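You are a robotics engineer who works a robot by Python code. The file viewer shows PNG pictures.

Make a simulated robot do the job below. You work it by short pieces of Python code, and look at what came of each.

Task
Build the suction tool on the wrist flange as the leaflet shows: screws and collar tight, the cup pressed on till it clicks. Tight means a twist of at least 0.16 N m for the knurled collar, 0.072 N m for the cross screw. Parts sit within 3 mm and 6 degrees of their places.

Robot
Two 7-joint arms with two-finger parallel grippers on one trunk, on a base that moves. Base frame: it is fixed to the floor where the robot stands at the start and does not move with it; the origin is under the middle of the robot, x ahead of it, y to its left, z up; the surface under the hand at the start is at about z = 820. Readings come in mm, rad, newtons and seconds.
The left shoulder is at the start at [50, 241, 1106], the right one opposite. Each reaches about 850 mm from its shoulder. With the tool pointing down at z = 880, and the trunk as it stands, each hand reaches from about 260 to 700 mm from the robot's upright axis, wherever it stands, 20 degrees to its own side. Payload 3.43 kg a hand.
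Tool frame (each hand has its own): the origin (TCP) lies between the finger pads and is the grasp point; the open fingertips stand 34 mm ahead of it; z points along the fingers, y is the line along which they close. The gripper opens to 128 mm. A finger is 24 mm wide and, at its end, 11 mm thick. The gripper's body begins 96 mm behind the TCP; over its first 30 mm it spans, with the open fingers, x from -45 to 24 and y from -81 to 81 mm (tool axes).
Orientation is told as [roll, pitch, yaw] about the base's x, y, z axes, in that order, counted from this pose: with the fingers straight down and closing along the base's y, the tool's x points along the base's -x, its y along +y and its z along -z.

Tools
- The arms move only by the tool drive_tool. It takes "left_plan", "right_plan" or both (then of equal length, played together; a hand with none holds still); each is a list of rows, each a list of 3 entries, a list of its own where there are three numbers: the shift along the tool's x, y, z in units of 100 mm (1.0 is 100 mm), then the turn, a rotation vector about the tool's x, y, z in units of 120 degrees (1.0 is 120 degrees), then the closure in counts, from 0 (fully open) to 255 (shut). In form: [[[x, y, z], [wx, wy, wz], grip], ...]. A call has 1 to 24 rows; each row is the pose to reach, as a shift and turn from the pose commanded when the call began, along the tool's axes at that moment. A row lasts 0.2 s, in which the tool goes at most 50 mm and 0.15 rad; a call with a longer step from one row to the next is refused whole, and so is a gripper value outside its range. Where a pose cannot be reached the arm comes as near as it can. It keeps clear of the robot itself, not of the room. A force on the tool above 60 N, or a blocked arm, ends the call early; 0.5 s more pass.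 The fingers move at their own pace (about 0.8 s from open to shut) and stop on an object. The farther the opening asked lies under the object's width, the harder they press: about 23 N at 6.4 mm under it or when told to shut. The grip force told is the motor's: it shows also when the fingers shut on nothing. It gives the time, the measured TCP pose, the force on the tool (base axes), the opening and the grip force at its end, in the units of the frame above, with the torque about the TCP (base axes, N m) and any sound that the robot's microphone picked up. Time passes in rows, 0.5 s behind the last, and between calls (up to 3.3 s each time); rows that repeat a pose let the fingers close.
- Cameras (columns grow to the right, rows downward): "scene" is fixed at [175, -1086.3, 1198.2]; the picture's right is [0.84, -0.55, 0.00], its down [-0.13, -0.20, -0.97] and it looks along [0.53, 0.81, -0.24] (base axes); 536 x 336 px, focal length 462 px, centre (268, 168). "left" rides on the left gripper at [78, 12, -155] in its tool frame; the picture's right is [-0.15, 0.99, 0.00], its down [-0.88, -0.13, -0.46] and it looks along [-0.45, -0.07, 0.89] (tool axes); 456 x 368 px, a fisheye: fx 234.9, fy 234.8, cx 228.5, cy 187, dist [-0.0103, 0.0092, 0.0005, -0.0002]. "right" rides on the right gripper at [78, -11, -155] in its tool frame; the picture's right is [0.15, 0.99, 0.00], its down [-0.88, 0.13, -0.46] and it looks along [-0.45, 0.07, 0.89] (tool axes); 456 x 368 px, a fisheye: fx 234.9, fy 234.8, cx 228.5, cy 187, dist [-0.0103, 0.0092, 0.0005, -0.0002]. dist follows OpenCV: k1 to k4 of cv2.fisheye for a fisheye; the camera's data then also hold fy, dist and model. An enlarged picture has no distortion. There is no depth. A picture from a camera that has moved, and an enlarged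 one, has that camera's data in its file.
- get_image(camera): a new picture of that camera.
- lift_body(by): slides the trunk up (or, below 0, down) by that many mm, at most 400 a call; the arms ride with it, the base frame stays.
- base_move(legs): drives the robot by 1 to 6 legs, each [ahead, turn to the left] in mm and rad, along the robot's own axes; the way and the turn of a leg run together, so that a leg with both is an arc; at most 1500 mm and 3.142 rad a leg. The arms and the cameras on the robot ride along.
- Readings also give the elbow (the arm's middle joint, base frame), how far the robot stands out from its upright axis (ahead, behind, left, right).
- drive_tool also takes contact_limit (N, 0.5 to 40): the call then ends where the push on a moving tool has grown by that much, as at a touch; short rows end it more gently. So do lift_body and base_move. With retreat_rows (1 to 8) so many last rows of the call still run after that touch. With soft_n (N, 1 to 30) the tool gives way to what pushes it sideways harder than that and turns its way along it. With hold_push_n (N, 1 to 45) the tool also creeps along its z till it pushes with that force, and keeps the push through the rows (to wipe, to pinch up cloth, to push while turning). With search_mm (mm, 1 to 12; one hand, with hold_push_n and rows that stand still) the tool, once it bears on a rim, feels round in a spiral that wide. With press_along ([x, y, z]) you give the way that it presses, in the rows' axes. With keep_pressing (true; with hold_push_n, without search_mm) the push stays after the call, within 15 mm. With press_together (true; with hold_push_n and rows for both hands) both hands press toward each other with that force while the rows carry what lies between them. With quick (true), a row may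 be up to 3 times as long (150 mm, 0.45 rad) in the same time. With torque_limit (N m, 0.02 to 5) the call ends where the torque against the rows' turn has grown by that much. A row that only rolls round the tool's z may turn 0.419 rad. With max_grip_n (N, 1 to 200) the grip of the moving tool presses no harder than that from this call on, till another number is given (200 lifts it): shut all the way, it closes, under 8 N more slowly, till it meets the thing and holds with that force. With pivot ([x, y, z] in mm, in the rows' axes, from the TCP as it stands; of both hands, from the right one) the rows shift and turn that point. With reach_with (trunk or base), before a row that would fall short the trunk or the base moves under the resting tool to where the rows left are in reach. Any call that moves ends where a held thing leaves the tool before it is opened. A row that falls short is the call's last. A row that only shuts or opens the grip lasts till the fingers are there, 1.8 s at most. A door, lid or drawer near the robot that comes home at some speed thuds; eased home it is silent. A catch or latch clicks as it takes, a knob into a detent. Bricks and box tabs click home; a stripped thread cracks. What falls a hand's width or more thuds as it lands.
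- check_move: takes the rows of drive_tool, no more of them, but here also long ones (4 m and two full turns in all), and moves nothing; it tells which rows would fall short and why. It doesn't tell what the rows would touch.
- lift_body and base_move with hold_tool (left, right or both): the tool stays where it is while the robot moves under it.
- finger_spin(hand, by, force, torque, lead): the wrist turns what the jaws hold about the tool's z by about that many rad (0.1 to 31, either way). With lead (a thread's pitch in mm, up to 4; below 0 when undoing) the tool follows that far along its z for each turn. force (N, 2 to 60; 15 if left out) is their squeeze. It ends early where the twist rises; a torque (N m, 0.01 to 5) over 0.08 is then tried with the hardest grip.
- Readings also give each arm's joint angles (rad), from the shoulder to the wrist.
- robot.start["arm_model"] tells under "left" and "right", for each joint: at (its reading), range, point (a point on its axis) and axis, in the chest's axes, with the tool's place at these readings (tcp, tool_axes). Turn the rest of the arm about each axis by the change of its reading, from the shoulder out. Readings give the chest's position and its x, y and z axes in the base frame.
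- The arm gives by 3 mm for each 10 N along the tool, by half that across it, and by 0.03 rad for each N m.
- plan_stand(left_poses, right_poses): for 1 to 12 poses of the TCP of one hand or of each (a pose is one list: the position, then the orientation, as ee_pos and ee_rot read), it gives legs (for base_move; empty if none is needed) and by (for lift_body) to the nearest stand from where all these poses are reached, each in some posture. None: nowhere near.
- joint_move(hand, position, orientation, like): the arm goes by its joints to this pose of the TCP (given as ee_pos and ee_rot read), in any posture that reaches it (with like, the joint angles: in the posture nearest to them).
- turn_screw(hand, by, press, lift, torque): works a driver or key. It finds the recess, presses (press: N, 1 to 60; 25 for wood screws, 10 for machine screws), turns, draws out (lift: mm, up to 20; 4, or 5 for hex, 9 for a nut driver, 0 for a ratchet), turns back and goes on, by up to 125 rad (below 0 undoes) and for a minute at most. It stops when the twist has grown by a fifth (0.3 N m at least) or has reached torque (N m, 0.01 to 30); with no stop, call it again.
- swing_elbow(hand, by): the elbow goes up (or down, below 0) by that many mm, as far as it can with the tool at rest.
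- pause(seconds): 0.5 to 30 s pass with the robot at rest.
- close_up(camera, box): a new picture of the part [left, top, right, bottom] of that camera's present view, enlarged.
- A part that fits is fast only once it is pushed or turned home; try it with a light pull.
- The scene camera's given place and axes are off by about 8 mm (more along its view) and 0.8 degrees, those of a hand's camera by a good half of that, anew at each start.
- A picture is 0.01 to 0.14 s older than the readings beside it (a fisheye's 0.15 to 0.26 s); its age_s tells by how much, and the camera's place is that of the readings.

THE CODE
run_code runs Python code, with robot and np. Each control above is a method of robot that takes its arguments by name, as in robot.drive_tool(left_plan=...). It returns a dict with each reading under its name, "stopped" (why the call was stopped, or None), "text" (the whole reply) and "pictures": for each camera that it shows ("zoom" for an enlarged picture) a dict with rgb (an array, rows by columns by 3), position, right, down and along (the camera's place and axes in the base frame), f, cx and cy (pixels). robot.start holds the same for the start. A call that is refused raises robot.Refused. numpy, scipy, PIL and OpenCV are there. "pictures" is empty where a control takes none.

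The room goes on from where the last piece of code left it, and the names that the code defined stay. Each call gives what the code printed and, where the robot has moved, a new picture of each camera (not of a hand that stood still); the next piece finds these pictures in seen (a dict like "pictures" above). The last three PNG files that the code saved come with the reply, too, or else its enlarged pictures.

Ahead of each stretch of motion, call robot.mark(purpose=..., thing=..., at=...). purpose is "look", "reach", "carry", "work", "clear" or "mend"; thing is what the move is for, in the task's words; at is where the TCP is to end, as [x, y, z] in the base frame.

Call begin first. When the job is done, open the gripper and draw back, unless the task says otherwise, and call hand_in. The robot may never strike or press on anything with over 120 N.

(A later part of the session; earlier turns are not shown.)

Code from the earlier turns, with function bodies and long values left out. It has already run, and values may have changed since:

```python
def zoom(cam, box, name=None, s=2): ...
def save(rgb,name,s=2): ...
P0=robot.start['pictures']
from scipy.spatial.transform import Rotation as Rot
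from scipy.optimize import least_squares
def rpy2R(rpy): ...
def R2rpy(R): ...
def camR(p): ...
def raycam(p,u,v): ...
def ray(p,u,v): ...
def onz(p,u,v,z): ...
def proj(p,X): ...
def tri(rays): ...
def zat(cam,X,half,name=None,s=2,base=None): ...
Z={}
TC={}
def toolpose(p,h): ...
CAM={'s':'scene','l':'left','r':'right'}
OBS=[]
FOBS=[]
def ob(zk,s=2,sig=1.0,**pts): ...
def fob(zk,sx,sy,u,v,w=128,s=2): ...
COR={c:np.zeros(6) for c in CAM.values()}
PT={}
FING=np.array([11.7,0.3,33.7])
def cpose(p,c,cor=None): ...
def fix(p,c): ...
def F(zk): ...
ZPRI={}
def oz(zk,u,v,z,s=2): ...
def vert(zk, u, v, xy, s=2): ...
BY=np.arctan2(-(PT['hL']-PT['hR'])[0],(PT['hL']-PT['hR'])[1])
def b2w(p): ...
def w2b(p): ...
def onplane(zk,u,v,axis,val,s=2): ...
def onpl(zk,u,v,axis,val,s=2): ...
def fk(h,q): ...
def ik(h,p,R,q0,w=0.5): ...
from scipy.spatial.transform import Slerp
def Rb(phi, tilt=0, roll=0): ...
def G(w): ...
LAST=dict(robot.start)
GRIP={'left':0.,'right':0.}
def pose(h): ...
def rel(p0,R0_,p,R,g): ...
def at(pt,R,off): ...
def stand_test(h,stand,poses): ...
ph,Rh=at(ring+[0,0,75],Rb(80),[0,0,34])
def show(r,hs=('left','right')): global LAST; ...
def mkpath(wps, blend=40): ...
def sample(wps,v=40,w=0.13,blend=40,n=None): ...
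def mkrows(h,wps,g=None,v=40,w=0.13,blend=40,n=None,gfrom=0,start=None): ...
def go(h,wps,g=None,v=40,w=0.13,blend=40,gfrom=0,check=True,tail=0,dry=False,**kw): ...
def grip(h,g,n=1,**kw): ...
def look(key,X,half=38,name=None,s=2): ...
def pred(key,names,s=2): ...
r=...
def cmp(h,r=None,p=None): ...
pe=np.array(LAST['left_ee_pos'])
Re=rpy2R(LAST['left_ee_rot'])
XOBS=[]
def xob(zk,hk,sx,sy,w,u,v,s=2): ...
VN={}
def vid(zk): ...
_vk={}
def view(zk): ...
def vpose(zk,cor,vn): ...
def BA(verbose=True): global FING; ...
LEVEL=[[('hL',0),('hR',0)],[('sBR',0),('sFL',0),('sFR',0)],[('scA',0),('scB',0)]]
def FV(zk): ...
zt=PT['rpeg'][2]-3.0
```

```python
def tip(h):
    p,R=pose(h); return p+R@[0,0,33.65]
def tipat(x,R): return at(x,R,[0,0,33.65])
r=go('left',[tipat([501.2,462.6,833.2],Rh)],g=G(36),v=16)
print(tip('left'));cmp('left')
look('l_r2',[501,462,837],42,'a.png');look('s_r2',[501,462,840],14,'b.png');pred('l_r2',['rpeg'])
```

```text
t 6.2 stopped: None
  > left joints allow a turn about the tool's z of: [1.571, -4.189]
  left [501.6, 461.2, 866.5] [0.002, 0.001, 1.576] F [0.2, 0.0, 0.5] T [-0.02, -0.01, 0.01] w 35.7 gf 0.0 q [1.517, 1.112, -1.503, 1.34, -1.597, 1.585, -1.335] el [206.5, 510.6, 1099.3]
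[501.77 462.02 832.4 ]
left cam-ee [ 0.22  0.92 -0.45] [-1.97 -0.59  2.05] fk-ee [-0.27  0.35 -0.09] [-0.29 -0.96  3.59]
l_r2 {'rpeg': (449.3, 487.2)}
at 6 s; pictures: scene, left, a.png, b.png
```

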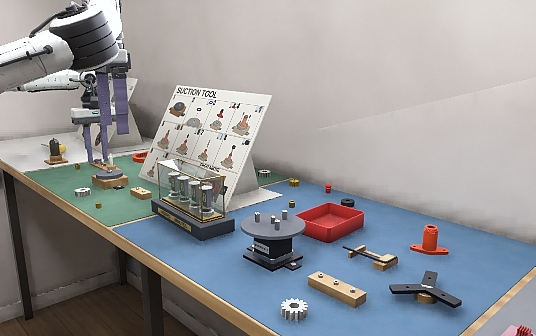

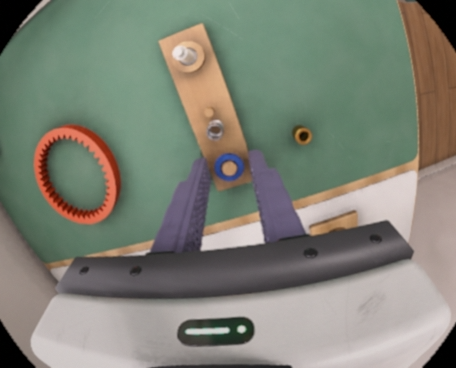

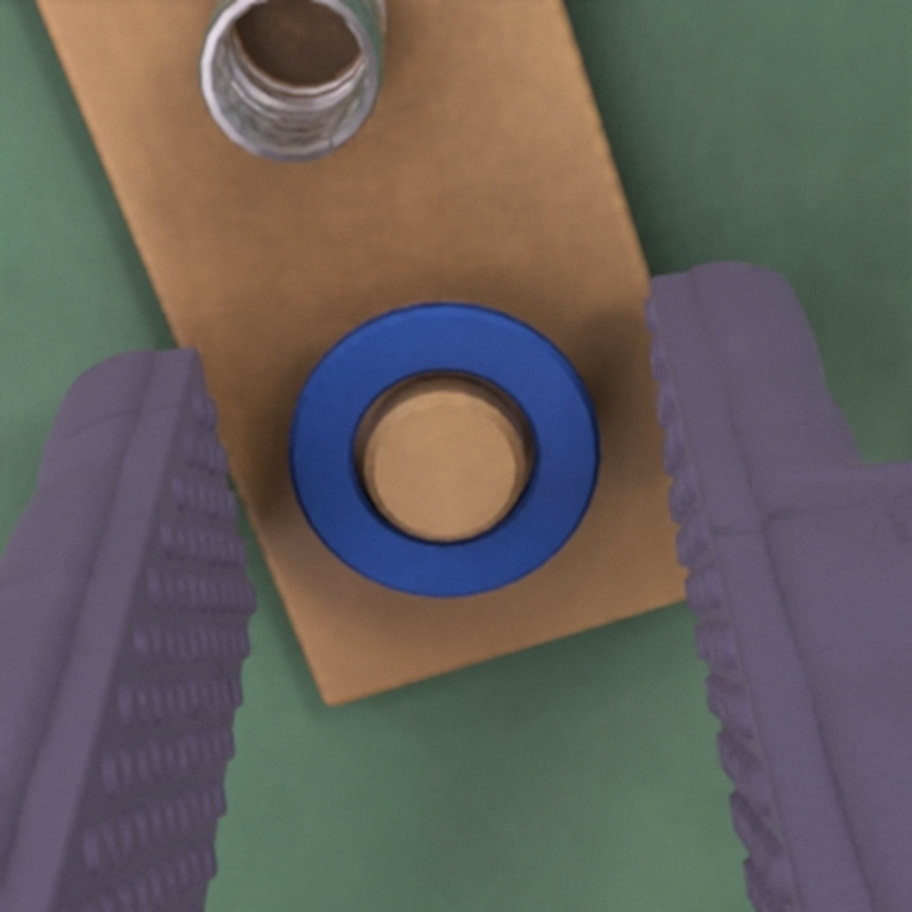

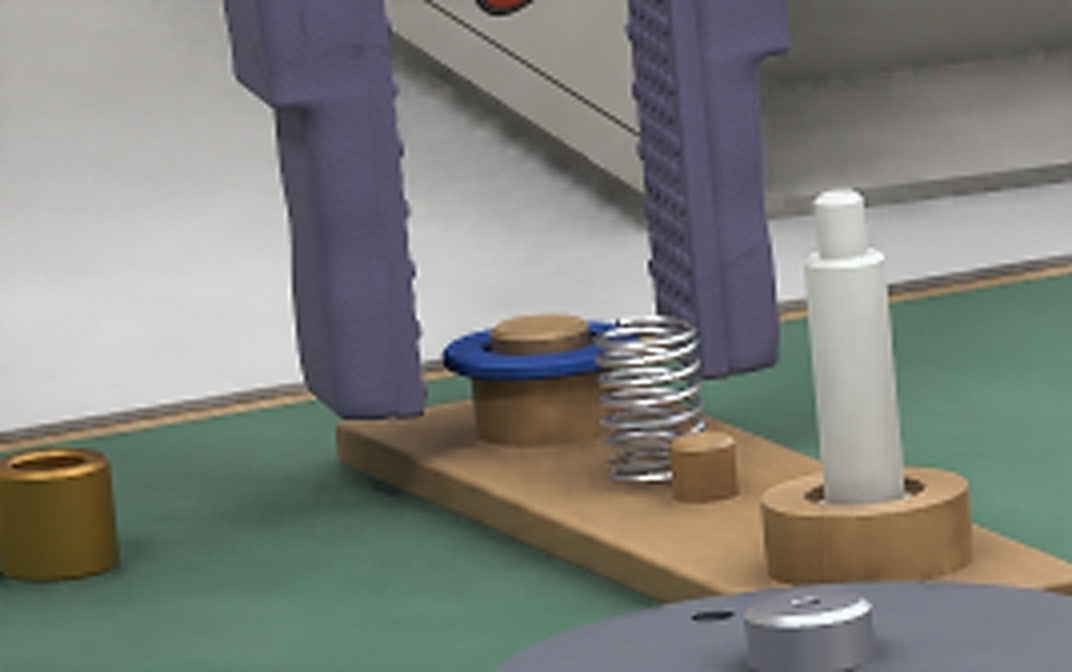

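```python
def fused(h,r,p):
    pc,Rc=toolpose(p,h); pe=np.array(r[h+'_ee_pos']); Re=rpy2R(r[h+'_ee_rot'])
    return 0.4*pc+0.6*pe,Rot.from_matrix([Rc,Re]).mean([.4,.6]).as_matrix()
def repose(p,h,r):
    if 'raw' in p: return p
    pt,Rt=fused(h,r,p); Rc=Rt@TC[h][0]; p['raw']=(p['position'],camR(p))
    p.update(position=pt+Rt@TC[h][1],right=Rc[:,0],down=Rc[:,1],along=Rc[:,2]); return p
r1={'left_ee_pos':[501.2,459.9,946.3],'left_ee_rot':[0.003,0.001,1.57]}
for k in Z:
    if k[0]!='s': Z[k]=repose(dict(Z[k]),CAM[k[0]],LAST if k=='l_r2' else r1 if k.startswith('l_r1') else robot.start)
_vk.clear();VN.clear()
def pose(h): return fused(h,LAST,robot.get_image(camera=h)['pictures'][h])
_look=look
def look(key,X,half=38,name=None,s=2):
    z=_look(key,X,half,name,s)
    if key[0]!='s': repose(z,CAM[key[0]],LAST)
    return z
def toolray(zk,u,v,s=2):
    h=CAM[zk[0]]; Rn,tn=TC[h]; return tn+Rn@COR[h][:3],Rn@Rot.from_rotvec(COR[h][3:]).as_matrix()@raycam(Z[zk],u/s,v/s)
def intool(zk,u,v,z,s=2):
    o,d=toolray(zk,u,v,s); return o+d*(z-o[2])/d[2]
ob('l_r2',rpeg=(445,466))
fob('l_r2',1,-1,198,348,35.7);fob('l_r2',1,1,651,279,35.7)
xob('s_r2','l_r2',1,1,35.7,423,415)
robot.mark(purpose='reach',thing='blue seal ring',at=[501,462,867])
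r=grip('left',255,max_grip_n=10)
if 20<r['left_gripper_width']<27:
    robot.mark(purpose='carry',thing='blue seal ring',at=[475,214,888])
    R1=Rb(65)
    go('left',[tipat([501.4,462.3,870],Rh),tipat([490,400,915],Rh),tipat([476,240,905],R1),tipat([475.2,213.3,868],R1)],v=30,blend=25)
    print(tip('left'))
    look('l_r3',tip('left'),48,'a.png');look('s_r3',[475,213,865],14,'b.png');look('r_r3',[475,213,862],30,'c.png');pred('l_r3',['nip','hL','hR'])
```

```text
t 7.5 stopped: None
  > left joints allow a turn about the tool's z of: [1.571, -4.189]
  left [501.5, 461.2, 866.5] [0.002, 0.001, 1.576] F [-0.6, 0.5, 0.0] T [0.03, 0.01, 0.0] w 24.6 gf 8.6 q [1.517, 1.112, -1.503, 1.34, -1.597, 1.585, -1.335] el [206.5, 510.6, 1099.3]
   left_mean force [0.09, -0.08, -0.03]
t 10.5 stopped: None
  > left joints allow a turn about the tool's z of: [2.094, -3.84]
  left [475.0, 212.5, 901.8] [-0.001, 0.0, 1.316] F [0.9, -0.1, -0.5] T [0.03, 0.02, -0.01] w 24.6 gf 9.0 q [1.588, 0.775, -1.489, 1.726, -1.543, 1.658, -0.876] el [285.3, 443.6, 1110.2]
[475.16 212.98 867.95]
l_r3 {'nip': (457.6, 454.1), 'hL': (598.7, 627.4), 'hR': (303.4, 212.2)}
at 11 s; pictures: scene, left, a.png, b.png, c.png
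```

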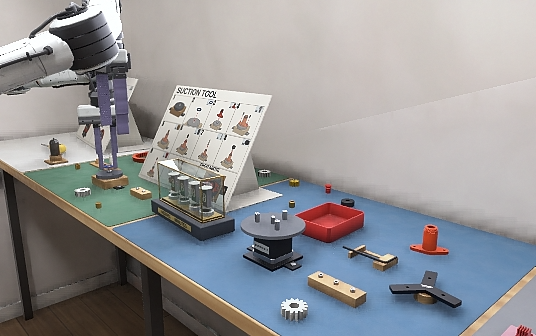

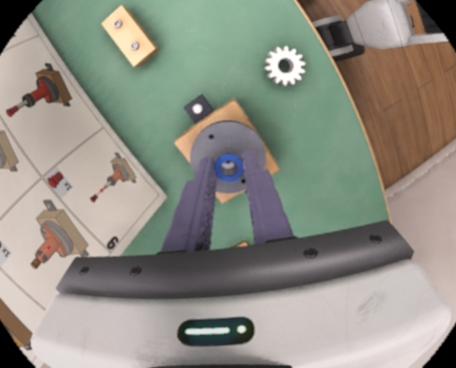

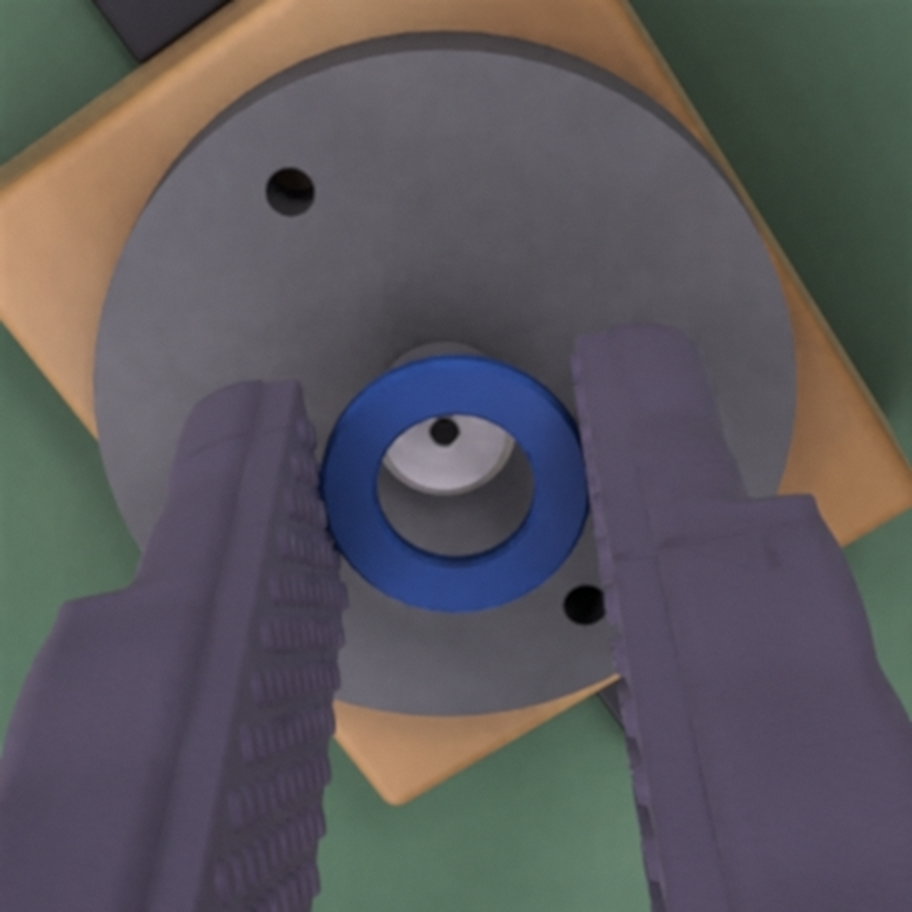

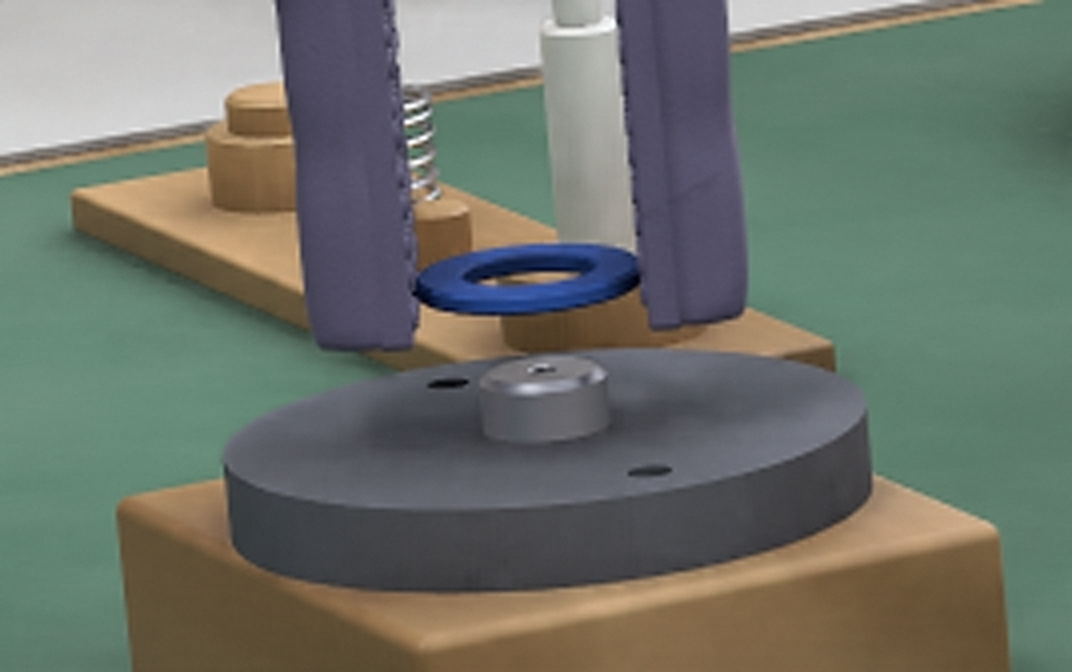

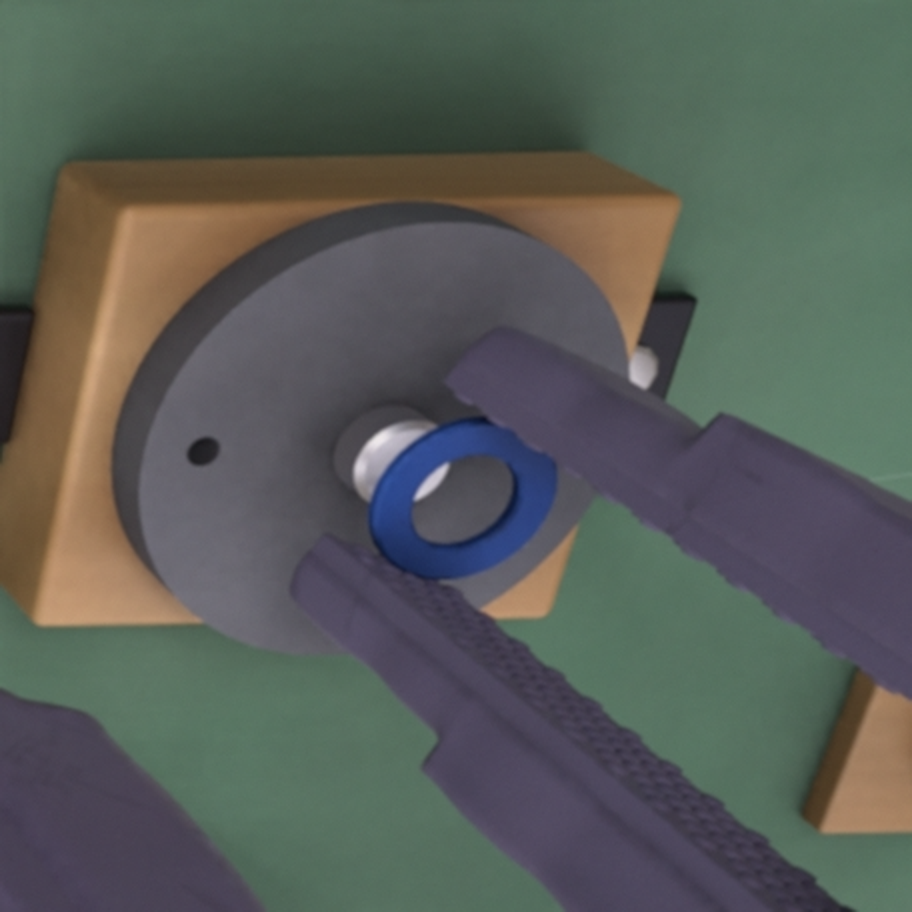

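```python
ob('l_r3',nip=(444.5,431),hR=(290,191.5),hL=(586.5,604),ringH=(456,483.5),bBL=(395,807))
ob('s_r3',ringH=(527.5,278.5),nip=(541,369.5),hL=(447,383.5),hR=(649,471));ob('r_r3',ringH=(463,498.5),hR=(203.5,451))
fob('l_r3',1,-1,300,380,24.6);fob('l_r3',1,1,575,337,24.6)
xob('s_r3','l_r3',1,1,24.6,413,349);xob('s_r3','l_r3',1,-1,24.6,651,331)
xob('r_r3','l_r3',1,1,24.6,446,380);xob('r_r3','l_r3',1,-1,24.6,327,533)
BA(['nip','ringH','hL','hR','rpeg'])
for v in VN: print(v,VN[v][:3],VN[v][3:]*1000)
print(PT['nip']-PT['ringH'])
```

```text
scene [-4.89 -0.84 -7.67] [-0.75 -0.38 -0.02] sd [2.5  2.78 3.65] [0.13 0.09 0.15]
left [ 0.26  2.31 -1.66] [ 0.21 -0.34  0.57] sd [0.48 0.53 0.61] [0.13 0.12 0.07]
right [ 2.3  -2.55  3.51] [ 0.13 -0.06 -0.56] sd [0.47 0.68 0.6 ] [0.18 0.12 0.07]
fing [11.78  0.83 33.69] cost 30.2
big []
nip [474.98 212.07 861.52] [0.45 0.5  0.72]
hL [470.16 238.54 854.53] [0.44 0.51 0.71]
hR [479.81 185.72 854.49] [0.45 0.51 0.73]
rpeg [501.24 460.09 840.85] [0.48 0.56 0.86]
ringH [474.63 213.75 872.36] [0.45 0.56 0.76]
('l', 209.0, 249.0, 1273.0) [-0.06 -0.17  0.17] [-0.22  0.07 -0.18]
('l', 444.0, 141.0, 1057.0) [-0.28  1.36 -0.19] [0.42 0.15 0.05]
('l', 491.0, 383.0, 1102.0) [ 0.39 -0.64  0.15] [-0.39 -0.35  0.08]
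('l', 491.0, 384.0, 1021.0) [-0.14  0.03  0.35] [0.06 0.06 0.01]
('r', 361.0, -38.0, 1206.0) [ 0.18 -0.26 -0.52] [-0.4  -0.02  0.13]
[  0.35  -1.69 -10.84]
at 11 s; pictures: none, as the robot has not moved
```

```python
def nudge(h,ds,g=None,rots=None,**kw):
    p0,Rc=pose(h); rows=[]
    for i,d in enumerate(ds):
        Rn=Rc if rots is None else Rot.from_rotvec(rots[i]).as_matrix()@Rc
        rows.append(rel(p0,Rc,p0+np.array(d,float),Rn,GRIP[h] if g is None else g))
    r=robot.drive_tool(**{h+'_plan':rows},**kw); GRIP[h]=rows[-1][2]
    return show(r,(h,))
r=nudge('left',[[0.35,-1.7,-4],[0.35,-1.7,-8],[0.35,-1.7,-11],[0.35,-1.7,-12.8]],contact_limit=4)
print(tip('left'))
look('l_r4',tip('left'),48,'a.png',1.5);look('s_r4',[475,213,865],14,'b.png',1.5)
```

```text
t 11.7 stopped: None
  > left joints allow a turn about the tool's z of: [2.094, -3.84]
  left [475.0, 210.9, 889.3] [-0.005, -0.005, 1.313] F [1.3, -0.3, 1.6] T [-0.04, -0.02, -0.01] w 24.6 gf 8.1 q [1.567, 0.775, -1.501, 1.735, -1.571, 1.637, -0.869] el [282.6, 441.3, 1102.5]
[475.69 211.73 855.42]
at 12 s; pictures: scene, left, a.png, b.png
```

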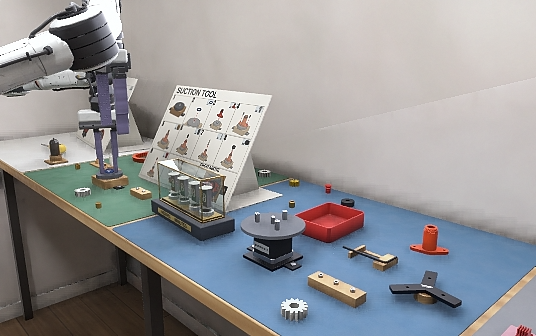

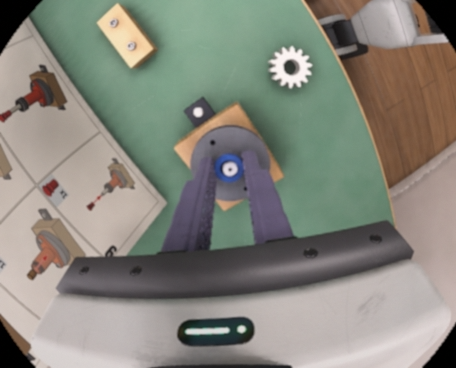

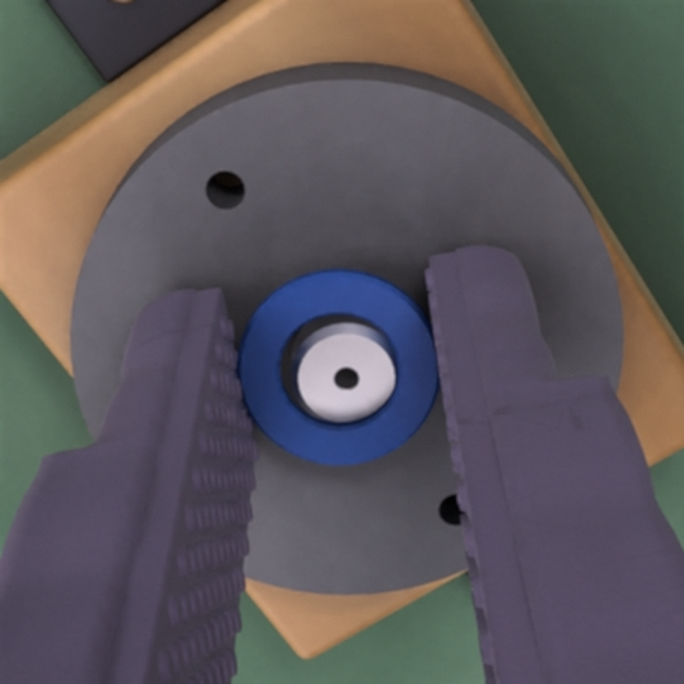

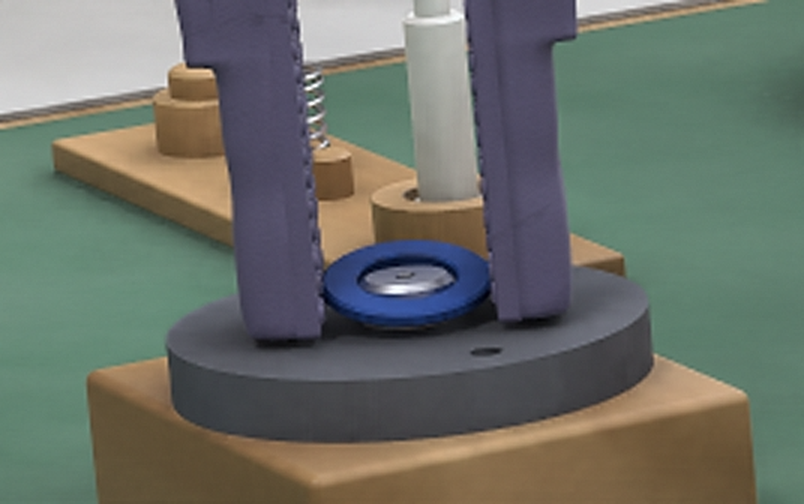

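```python
r=nudge('left',[[-0.3,0.7,-0.4]]*3,g=G(33))
look('l_r4',tip('left'),48,'a.png',1.5);look('s_r4',[475,213,865],14,'b.png',1.5)
```

```text
t 12.8 stopped: None
  > left joints allow a turn about the tool's z of: [2.094, -3.84]
  left [473.8, 210.4, 888.0] [-0.002, -0.005, 1.314] F [-0.8, 0.1, 3.3] T [0.02, 0.13, -0.02] w 34.7 gf 0.0 q [1.566, 0.775, -1.503, 1.733, -1.569, 1.639, -0.869] el [285.1, 442.8, 1099.4]
   left_mean force [-1.42, 0.23, 2.97]
at 13 s; pictures: scene, left, a.png, b.png
```

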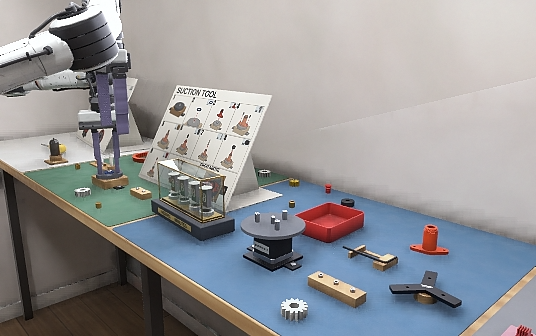

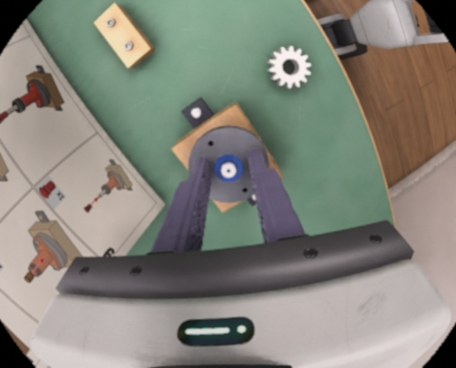

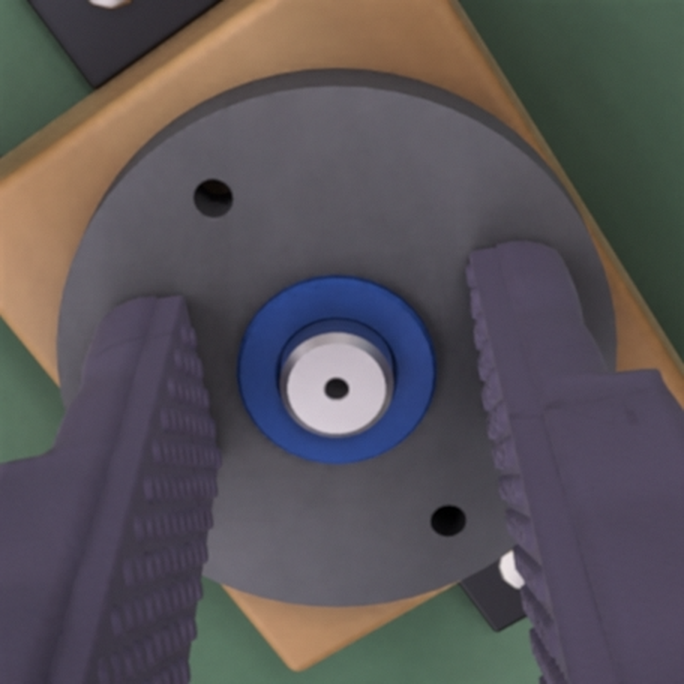

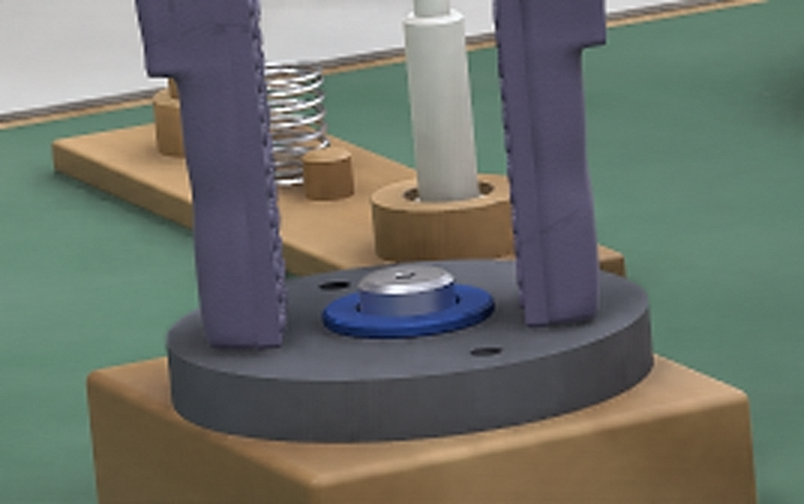

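```python
ob('l_r4',s=1.5,nip=(336.5,388.5),hR=(213.5,198),hL=(448,520.5))
robot.mark(purpose='clear',thing='blue seal ring',at=[390,340,990])
t0=tip('left')
r=go('left',[tipat(t0+[0,0,45],R1),([390,340,990],rpy2R([0,0,0.05]))],v=35,blend=25)
robot.mark(purpose='reach',thing='orange body',at=[860,-565,870])
tg=b2w([145,-60,0]); a=np.arctan2(tg[1],tg[0]); hd=LAST['robot x, y, heading'][2]
r=show(robot.base_move(legs=[[0,float(a-hd)],[float(np.hypot(tg[0],tg[1])),0],[0,float(BY+np.radians(14)-a)]]))
print(r['robot x, y, heading'],r['chest position'],r['stands out'],r['chest axes']);cmp('left');cmp('right')
look('l_b0',PT['nip'],38,'a.png');pred('l_b0',['nip','hL','hR','bFL','bFR','bBL'])
look('r_b0',PT['nip'],38,'b.png');pred('r_b0',['nip','hL','hR','bFL','bFR','bBR'])
```

```text
t 15.9 stopped: None
  > left joints allow a turn about the tool's z of: [0.698, -5.236]
  left [390.4, 341.7, 987.4] [0.0, 0.0, 0.053] F [0.3, 0.2, 0.2] T [0.0, -0.02, 0.02] w 34.6 gf 0.0 q [1.682, 1.216, -1.311, 1.957, -1.389, 1.892, -2.314] el [174.8, 524.4, 1122.4]
t 20.0 stopped: None
  left [375.7, 433.5, 987.8] [-0.001, -0.001, 0.466] F [0.8, 0.7, 0.3] T [-0.02, -0.03, 0.01] w 34.6 gf 0.1 q [1.681, 1.216, -1.307, 1.958, -1.389, 1.892, -2.313] el [102.4, 517.2, 1126.0]
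  right [567.1, 118.9, 1051.1] [-0.001, -0.001, 0.414] F [-0.2, -0.3, 1.0] T [-0.02, -0.01, -0.03] w 127.9 gf 0.1 q [1.909, 0.25, -1.442, 1.468, -1.258, 1.808, -1.866] el [582.3, -172.1, 1209.1]
[152.7, -35.2, 0.414] [154.6, -34.6, 1106.1] [485.0, 280.0, 591.0, 360.0] [[0.9157, 0.4019, 0.0001], [-0.4019, 0.9157, -0.0002], [-0.0002, 0.0002, 1.0]]
left cam-ee [0.22 1.37 0.1 ] [-0.27  0.71 -0.73] fk-ee [-0.37  0.41  0.15] [-0.93 -0.37 -0.36]
right cam-ee [ 0.1  -0.09 -0.59] [-0.34  0.63  0.07] fk-ee [ 0.41 -0.99 -0.95] [0.05 1.46 1.42]
l_b0 {'nip': (546.5, 488.7), 'hL': (712.2, 492.7), 'hR': (431.0, 460.1), 'bFL': (793.4, 312.4), 'bFR': (347.6, 258.6), 'bBL': (842.9, 636.3)}
r_b0 {'nip': (396.6, 505.5), 'hL': (528.0, 565.9), 'hR': (231.1, 429.4), 'bFL': (708.2, 375.8), 'bFR': (244.0, 151.4), 'bBR': (23.3, 594.9)}
at 20 s; pictures: scene, right, left, a.png, b.png
```

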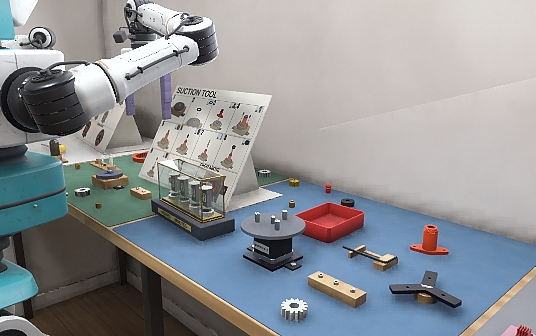

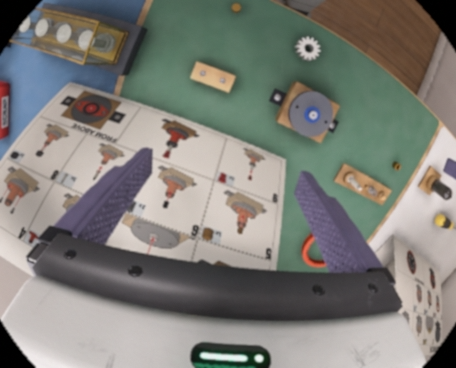

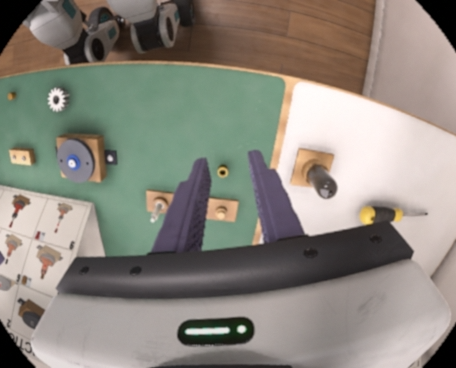

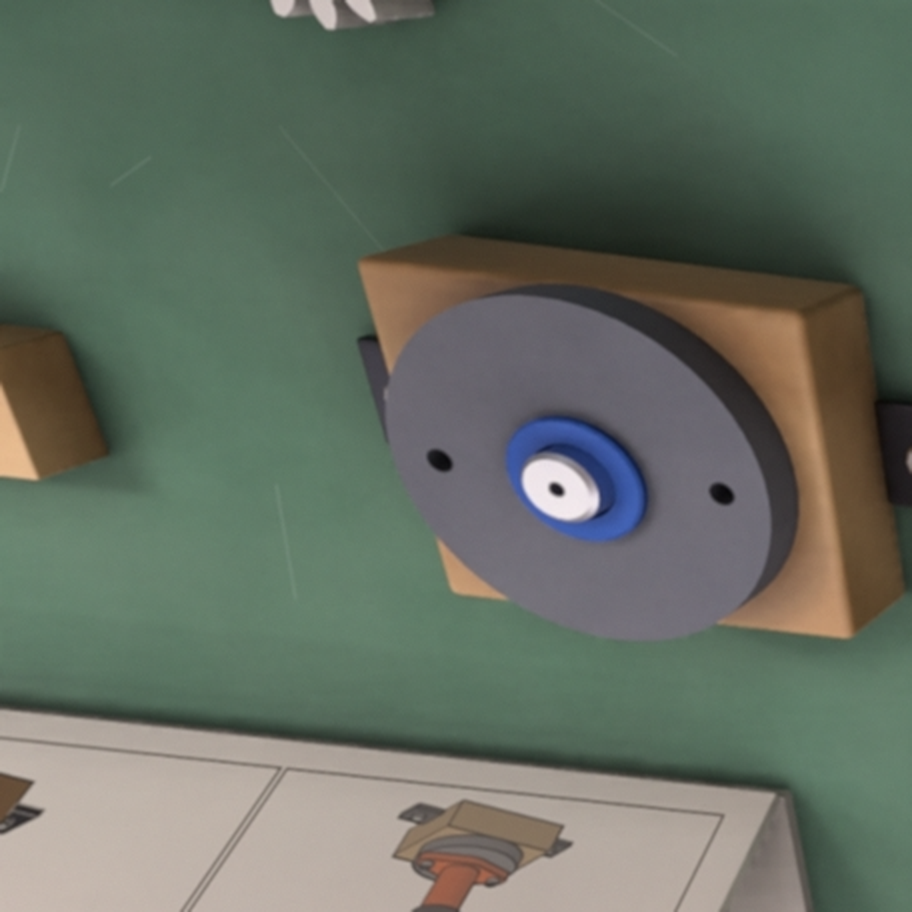

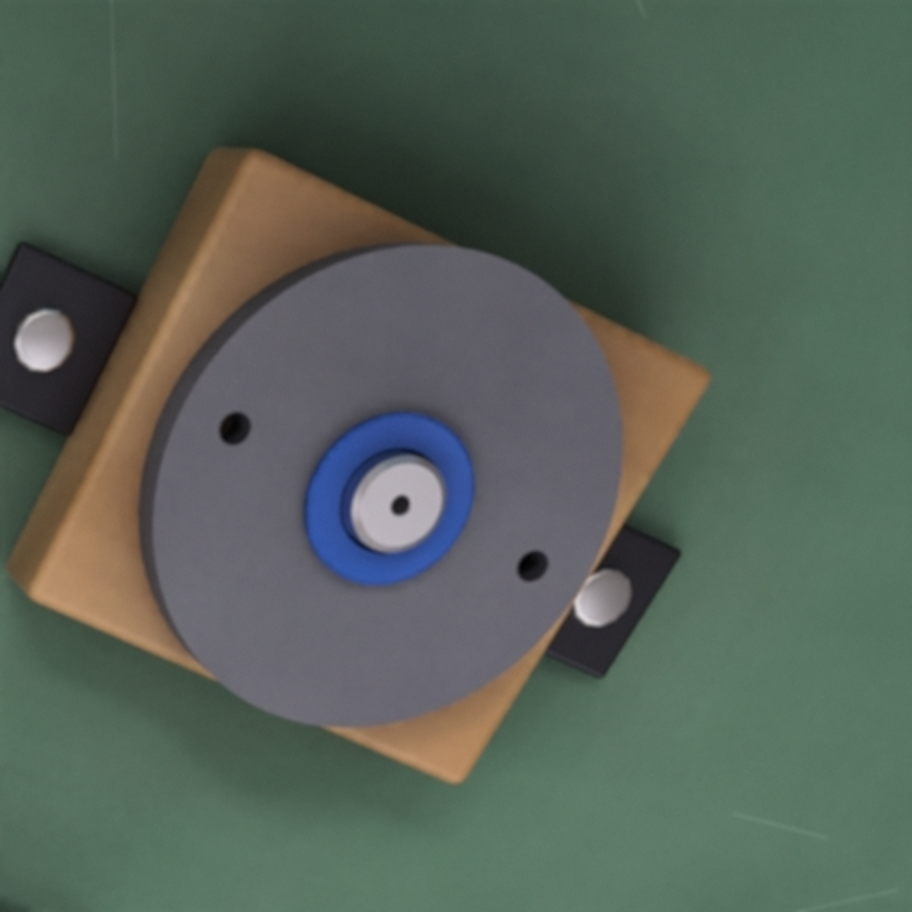

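```python
ob('l_b0',nip=(557,489),hL=(722,493.5),hR=(440,460.5),bFL=(803,313),bFR=(359,261),bBL=(851,638))
ob('r_b0',nip=(401,505),hL=(533,566),hR=(235,428),bFL=(712,377),bFR=(251,149),bBR=(28,594),tabR=(44,340))
look('r_b0s',[514,57,838],38);look('l_b0d',[415,790,830],50,'c.png')
Rk=Rb(-68,20)
body=np.array([868,-574,836.])
hov=body+[0,0,30]-Rk[:,2]*45
wps=[tipat(b2w([550,-250,1030]),Rb(-20,5)),tipat(b2w([690,-620,990]),Rb(-58,17)),tipat(hov,Rk)]
robot.mark(purpose='reach',thing='orange body',at=tipat(body,Rk)[0].tolist())
r=go('right',wps,g=G(44),v=45,blend=100)
if r:
    look('r_b1',[868,-574,840],50,'a.png');look('s_b1',[865,-570,865],30,'b.png')
```

```text
t 24.6 stopped: None
  > right joints allow a turn about the tool's z of: [5.061, -0.698]
  right [852.9, -552.0, 939.1] [-0.001, -0.344, -1.011] F [-0.1, -0.5, -0.2] T [0.01, -0.02, 0.01] w 44.5 gf 0.1 q [1.812, 1.271, -1.723, 0.836, -1.859, 1.484, -2.161] el [512.4, -455.9, 1129.2]
at 25 s; pictures: scene, right, c.png, a.png, b.png
```

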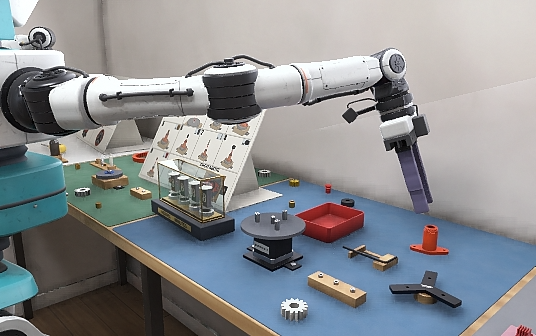

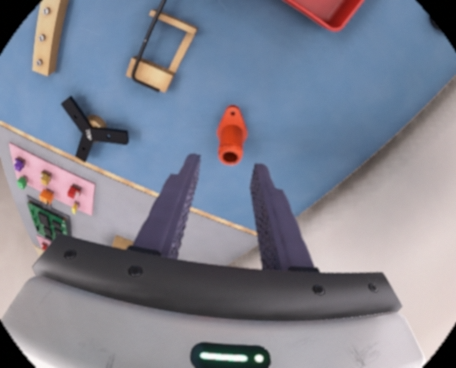

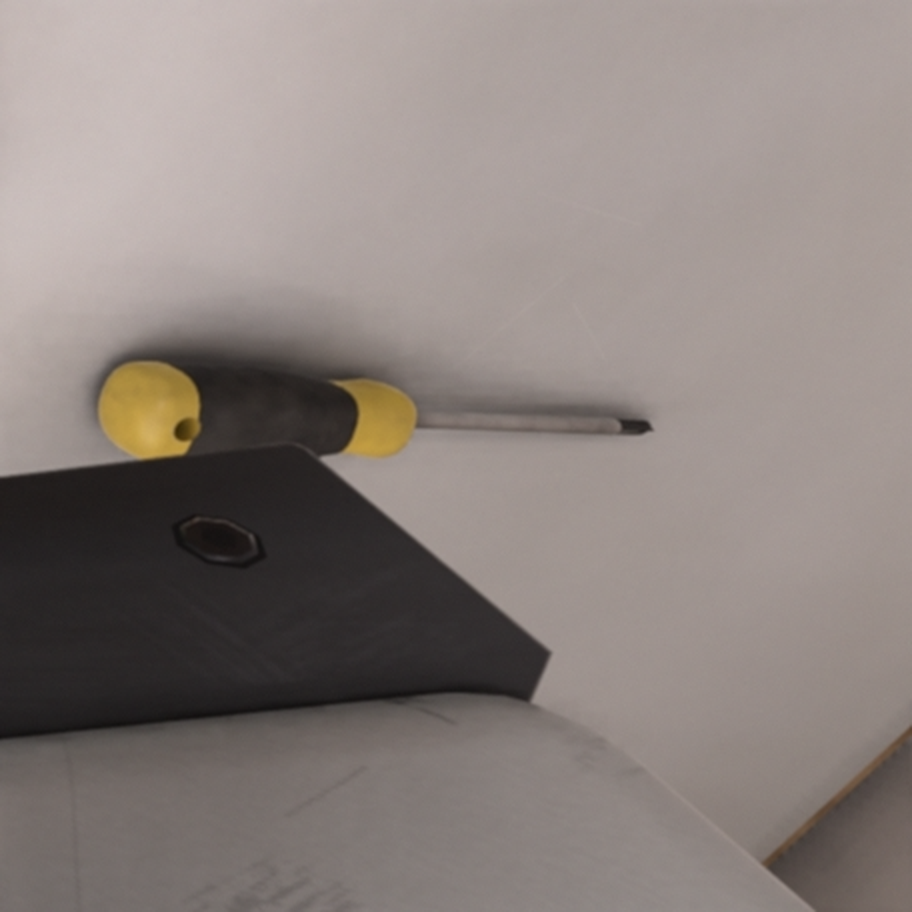

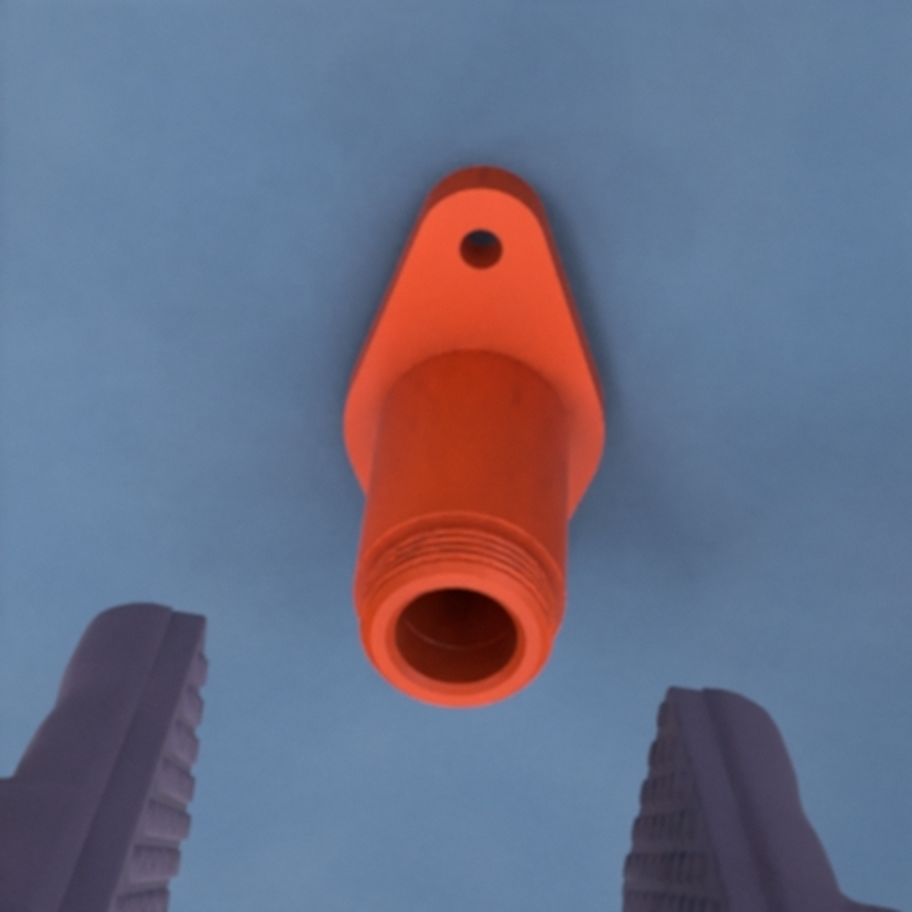

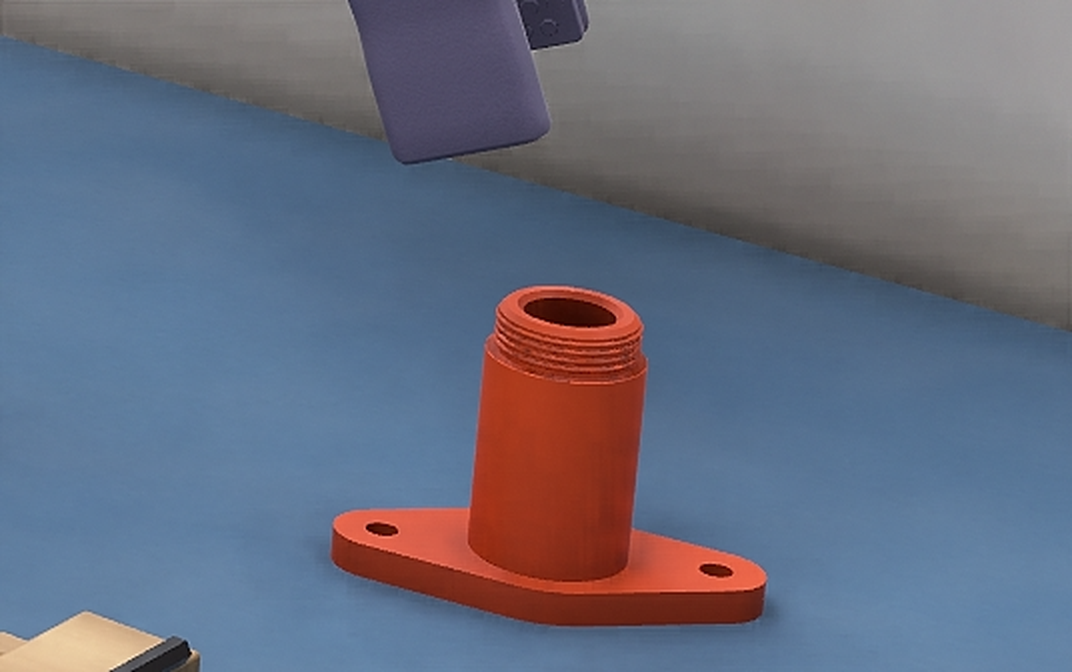

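```python
ob('r_b1',bh1=(481,249),btop=(456,641));ob('s_bo',bh1=(314,434),btop=(571.5,133))
fob('r_b1',1,-1,206,615,44.5);fob('r_b1',1,1,669,686,44.5)
BA(['nip','hL','hR','bh1','btop','scA','scB','filt'])
for v in VN: print(v,VN[v][:3],VN[v][3:]*1000)
h2=oz('s_bo',770,490,PT['bh1'][2]); d=PT['bh1']-h2; print(h2,np.linalg.norm(d),np.degrees(np.arctan2(d[1],d[0])),(h2+PT['bh1'])/2)
d=PT['bh1']-PT['btop'];print(np.degrees(np.arctan2(d[1],d[0])),np.hypot(*d[:2]))
d=PT['hL']-PT['hR'];print(np.degrees(np.arctan2(d[1],d[0])),np.hypot(*d[:2]))
print('hole dia',np.linalg.norm(oz('r_b1',460,249,PT['bh1'][2])-oz('r_b1',502,249,PT['bh1'][2])),'bore',np.linalg.norm(oz('r_b1',395,636,PT['btop'][2]-1)-oz('r_b1',518,636,PT['btop'][2]-1)),np.linalg.norm(oz('r_b1',385,641,PT['btop'][2])-oz('r_b1',527,641,PT['btop'][2])))
print('flange hole',np.linalg.norm(oz('l_r3',265.5,191.5,854.5)-oz('l_r3',314.5,191.5,854.5)))
print('wall',[w2b(onz(fix(seen['right'],'right'),u,v,820.5)) for u,v in [(330,188),(390,140),(445,86)]])
```

```text
scene [-4.71 -0.72 -8.37] [-0.75 -0.38 -0.03] sd [2.2  2.49 2.22] [0.12 0.09 0.13]
left [ 0.51  2.4  -1.78] [ 0.23 -0.41  0.56] sd [0.43 0.52 0.58] [0.13 0.11 0.06]
right [ 2.44 -2.52  3.42] [ 0.13 -0.09 -0.58] sd [0.42 0.61 0.57] [0.16 0.11 0.06]
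fing [11.79  0.85 33.68] cost 33.2
big []
nip [474.96 212.22 861.37] [0.36 0.39 0.68]
hL [470.17 238.76 854.38] [0.36 0.4  0.68]
hR [479.76 185.74 854.38] [0.36 0.39 0.69]
scA [510.06  71.95 840.28] [0.51 0.51 0.82]
scB [515.72  40.6  840.24] [0.53 0.52 0.83]
filt [398.35  24.69 833.59] [0.54 0.59 0.94]
bh1 [ 853.09 -552.03  825.63] [1.03 1.05 1.81]
btop [ 870.16 -573.02  869.74] [1.11 1.19 1.68]
('l', 209.0, 249.0, 1273.0) [-0.    0.13  0.12] [ 0.07  0.01 -0.08]
('l', 444.0, 141.0, 1057.0) [-0.3   1.48 -0.29] [0.45 0.16 0.03]
('l', 491.0, 383.0, 1102.0) [ 0.32 -0.48  0.07] [-0.32 -0.3   0.11]
('l', 491.0, 384.0, 1021.0) [-0.15  0.12  0.27] [0.08 0.07 0.02]
('r', 361.0, -38.0, 1206.0) [ 0.1  -0.23 -0.44] [-0.25  0.02  0.09]
('l', 301.0, 410.0, 1143.0) [-0.02 -0.65  0.32] [-0.49 -0.06 -0.23]
('l', 443.0, 138.0, 1043.0) [-0.14  0.25 -0.06] [0.06 0.06 0.07]
('r', 500.0, 77.0, 1206.0) [ 0.31 -0.28 -0.07] [-0.22 -0.22  0.04]
('r', 777.0, -452.0, 1059.0) [-0.03  0.04  0.04] [0.02 0.02 0.  ]
[ 887.17 -594.14  825.63] 54.17378962348557 128.9924443177535 [ 870.13 -573.09  825.63]
129.13690355828473 27.05234788697652
100.25762291800645 53.87404918724219
hole dia 5.265187671680218 bore 14.816739894759497 17.054201615413206
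flange hole 4.749929341811289
wall [array([ 926.08, -721.68,  820.5 ]), array([ 931.58, -606.29,  820.5 ]), array([ 931.32, -495.69,  820.5 ])]
at 25 s; pictures: none, as the robot has not moved
```

```python
bc=np.array([870.15,-573.05,848.]); OFFB=[0,0,20]
r=go('right',[at(bc-Rk[:,2]*30+[0,0,10],Rk,OFFB),at(bc,Rk,OFFB)],v=20,blend=20)
pg,Rg=pose('right'); print(pg+Rg@OFFB)
r=grip('right',255)
pg,Rg=pose('right'); print(pg+Rg@OFFB)
look('r_b2',[868,-572,840],56,'a.png');look('s_b2',[865,-570,865],30,'b.png');pred('r_b2',['bh1','btop'])
```

```text
t 26.3 stopped: None
  > right joints allow a turn about the tool's z of: [5.236, -0.698]
  right [867.3, -567.0, 865.8] [0.001, -0.352, -1.004] F [-0.1, 0.5, 0.0] T [-0.02, -0.02, -0.01] w 44.5 gf 0.0 q [1.604, 1.215, -1.728, 0.686, -1.745, 1.278, -2.208] el [528.5, -441.9, 1109.5]
[ 870.57 -572.72  847.21]
t 27.3 stopped: None
  > right joints allow a turn about the tool's z of: [5.236, -0.698]
  right [867.4, -566.8, 866.3] [0.005, -0.355, -1.01] F [-0.8, 0.1, 0.7] T [-0.04, -0.02, 0.0] w 25.1 gf 23.0 q [1.604, 1.213, -1.726, 0.686, -1.749, 1.279, -2.201] el [528.5, -441.9, 1109.5]
   right_mean force [-0.12, 0.12, 0.02]
[ 870.91 -572.36  847.63]
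r_b2 {'bh1': (480.5, 187.4), 'btop': (447.9, 693.1)}
at 27 s; pictures: scene, right, a.png, b.png
```

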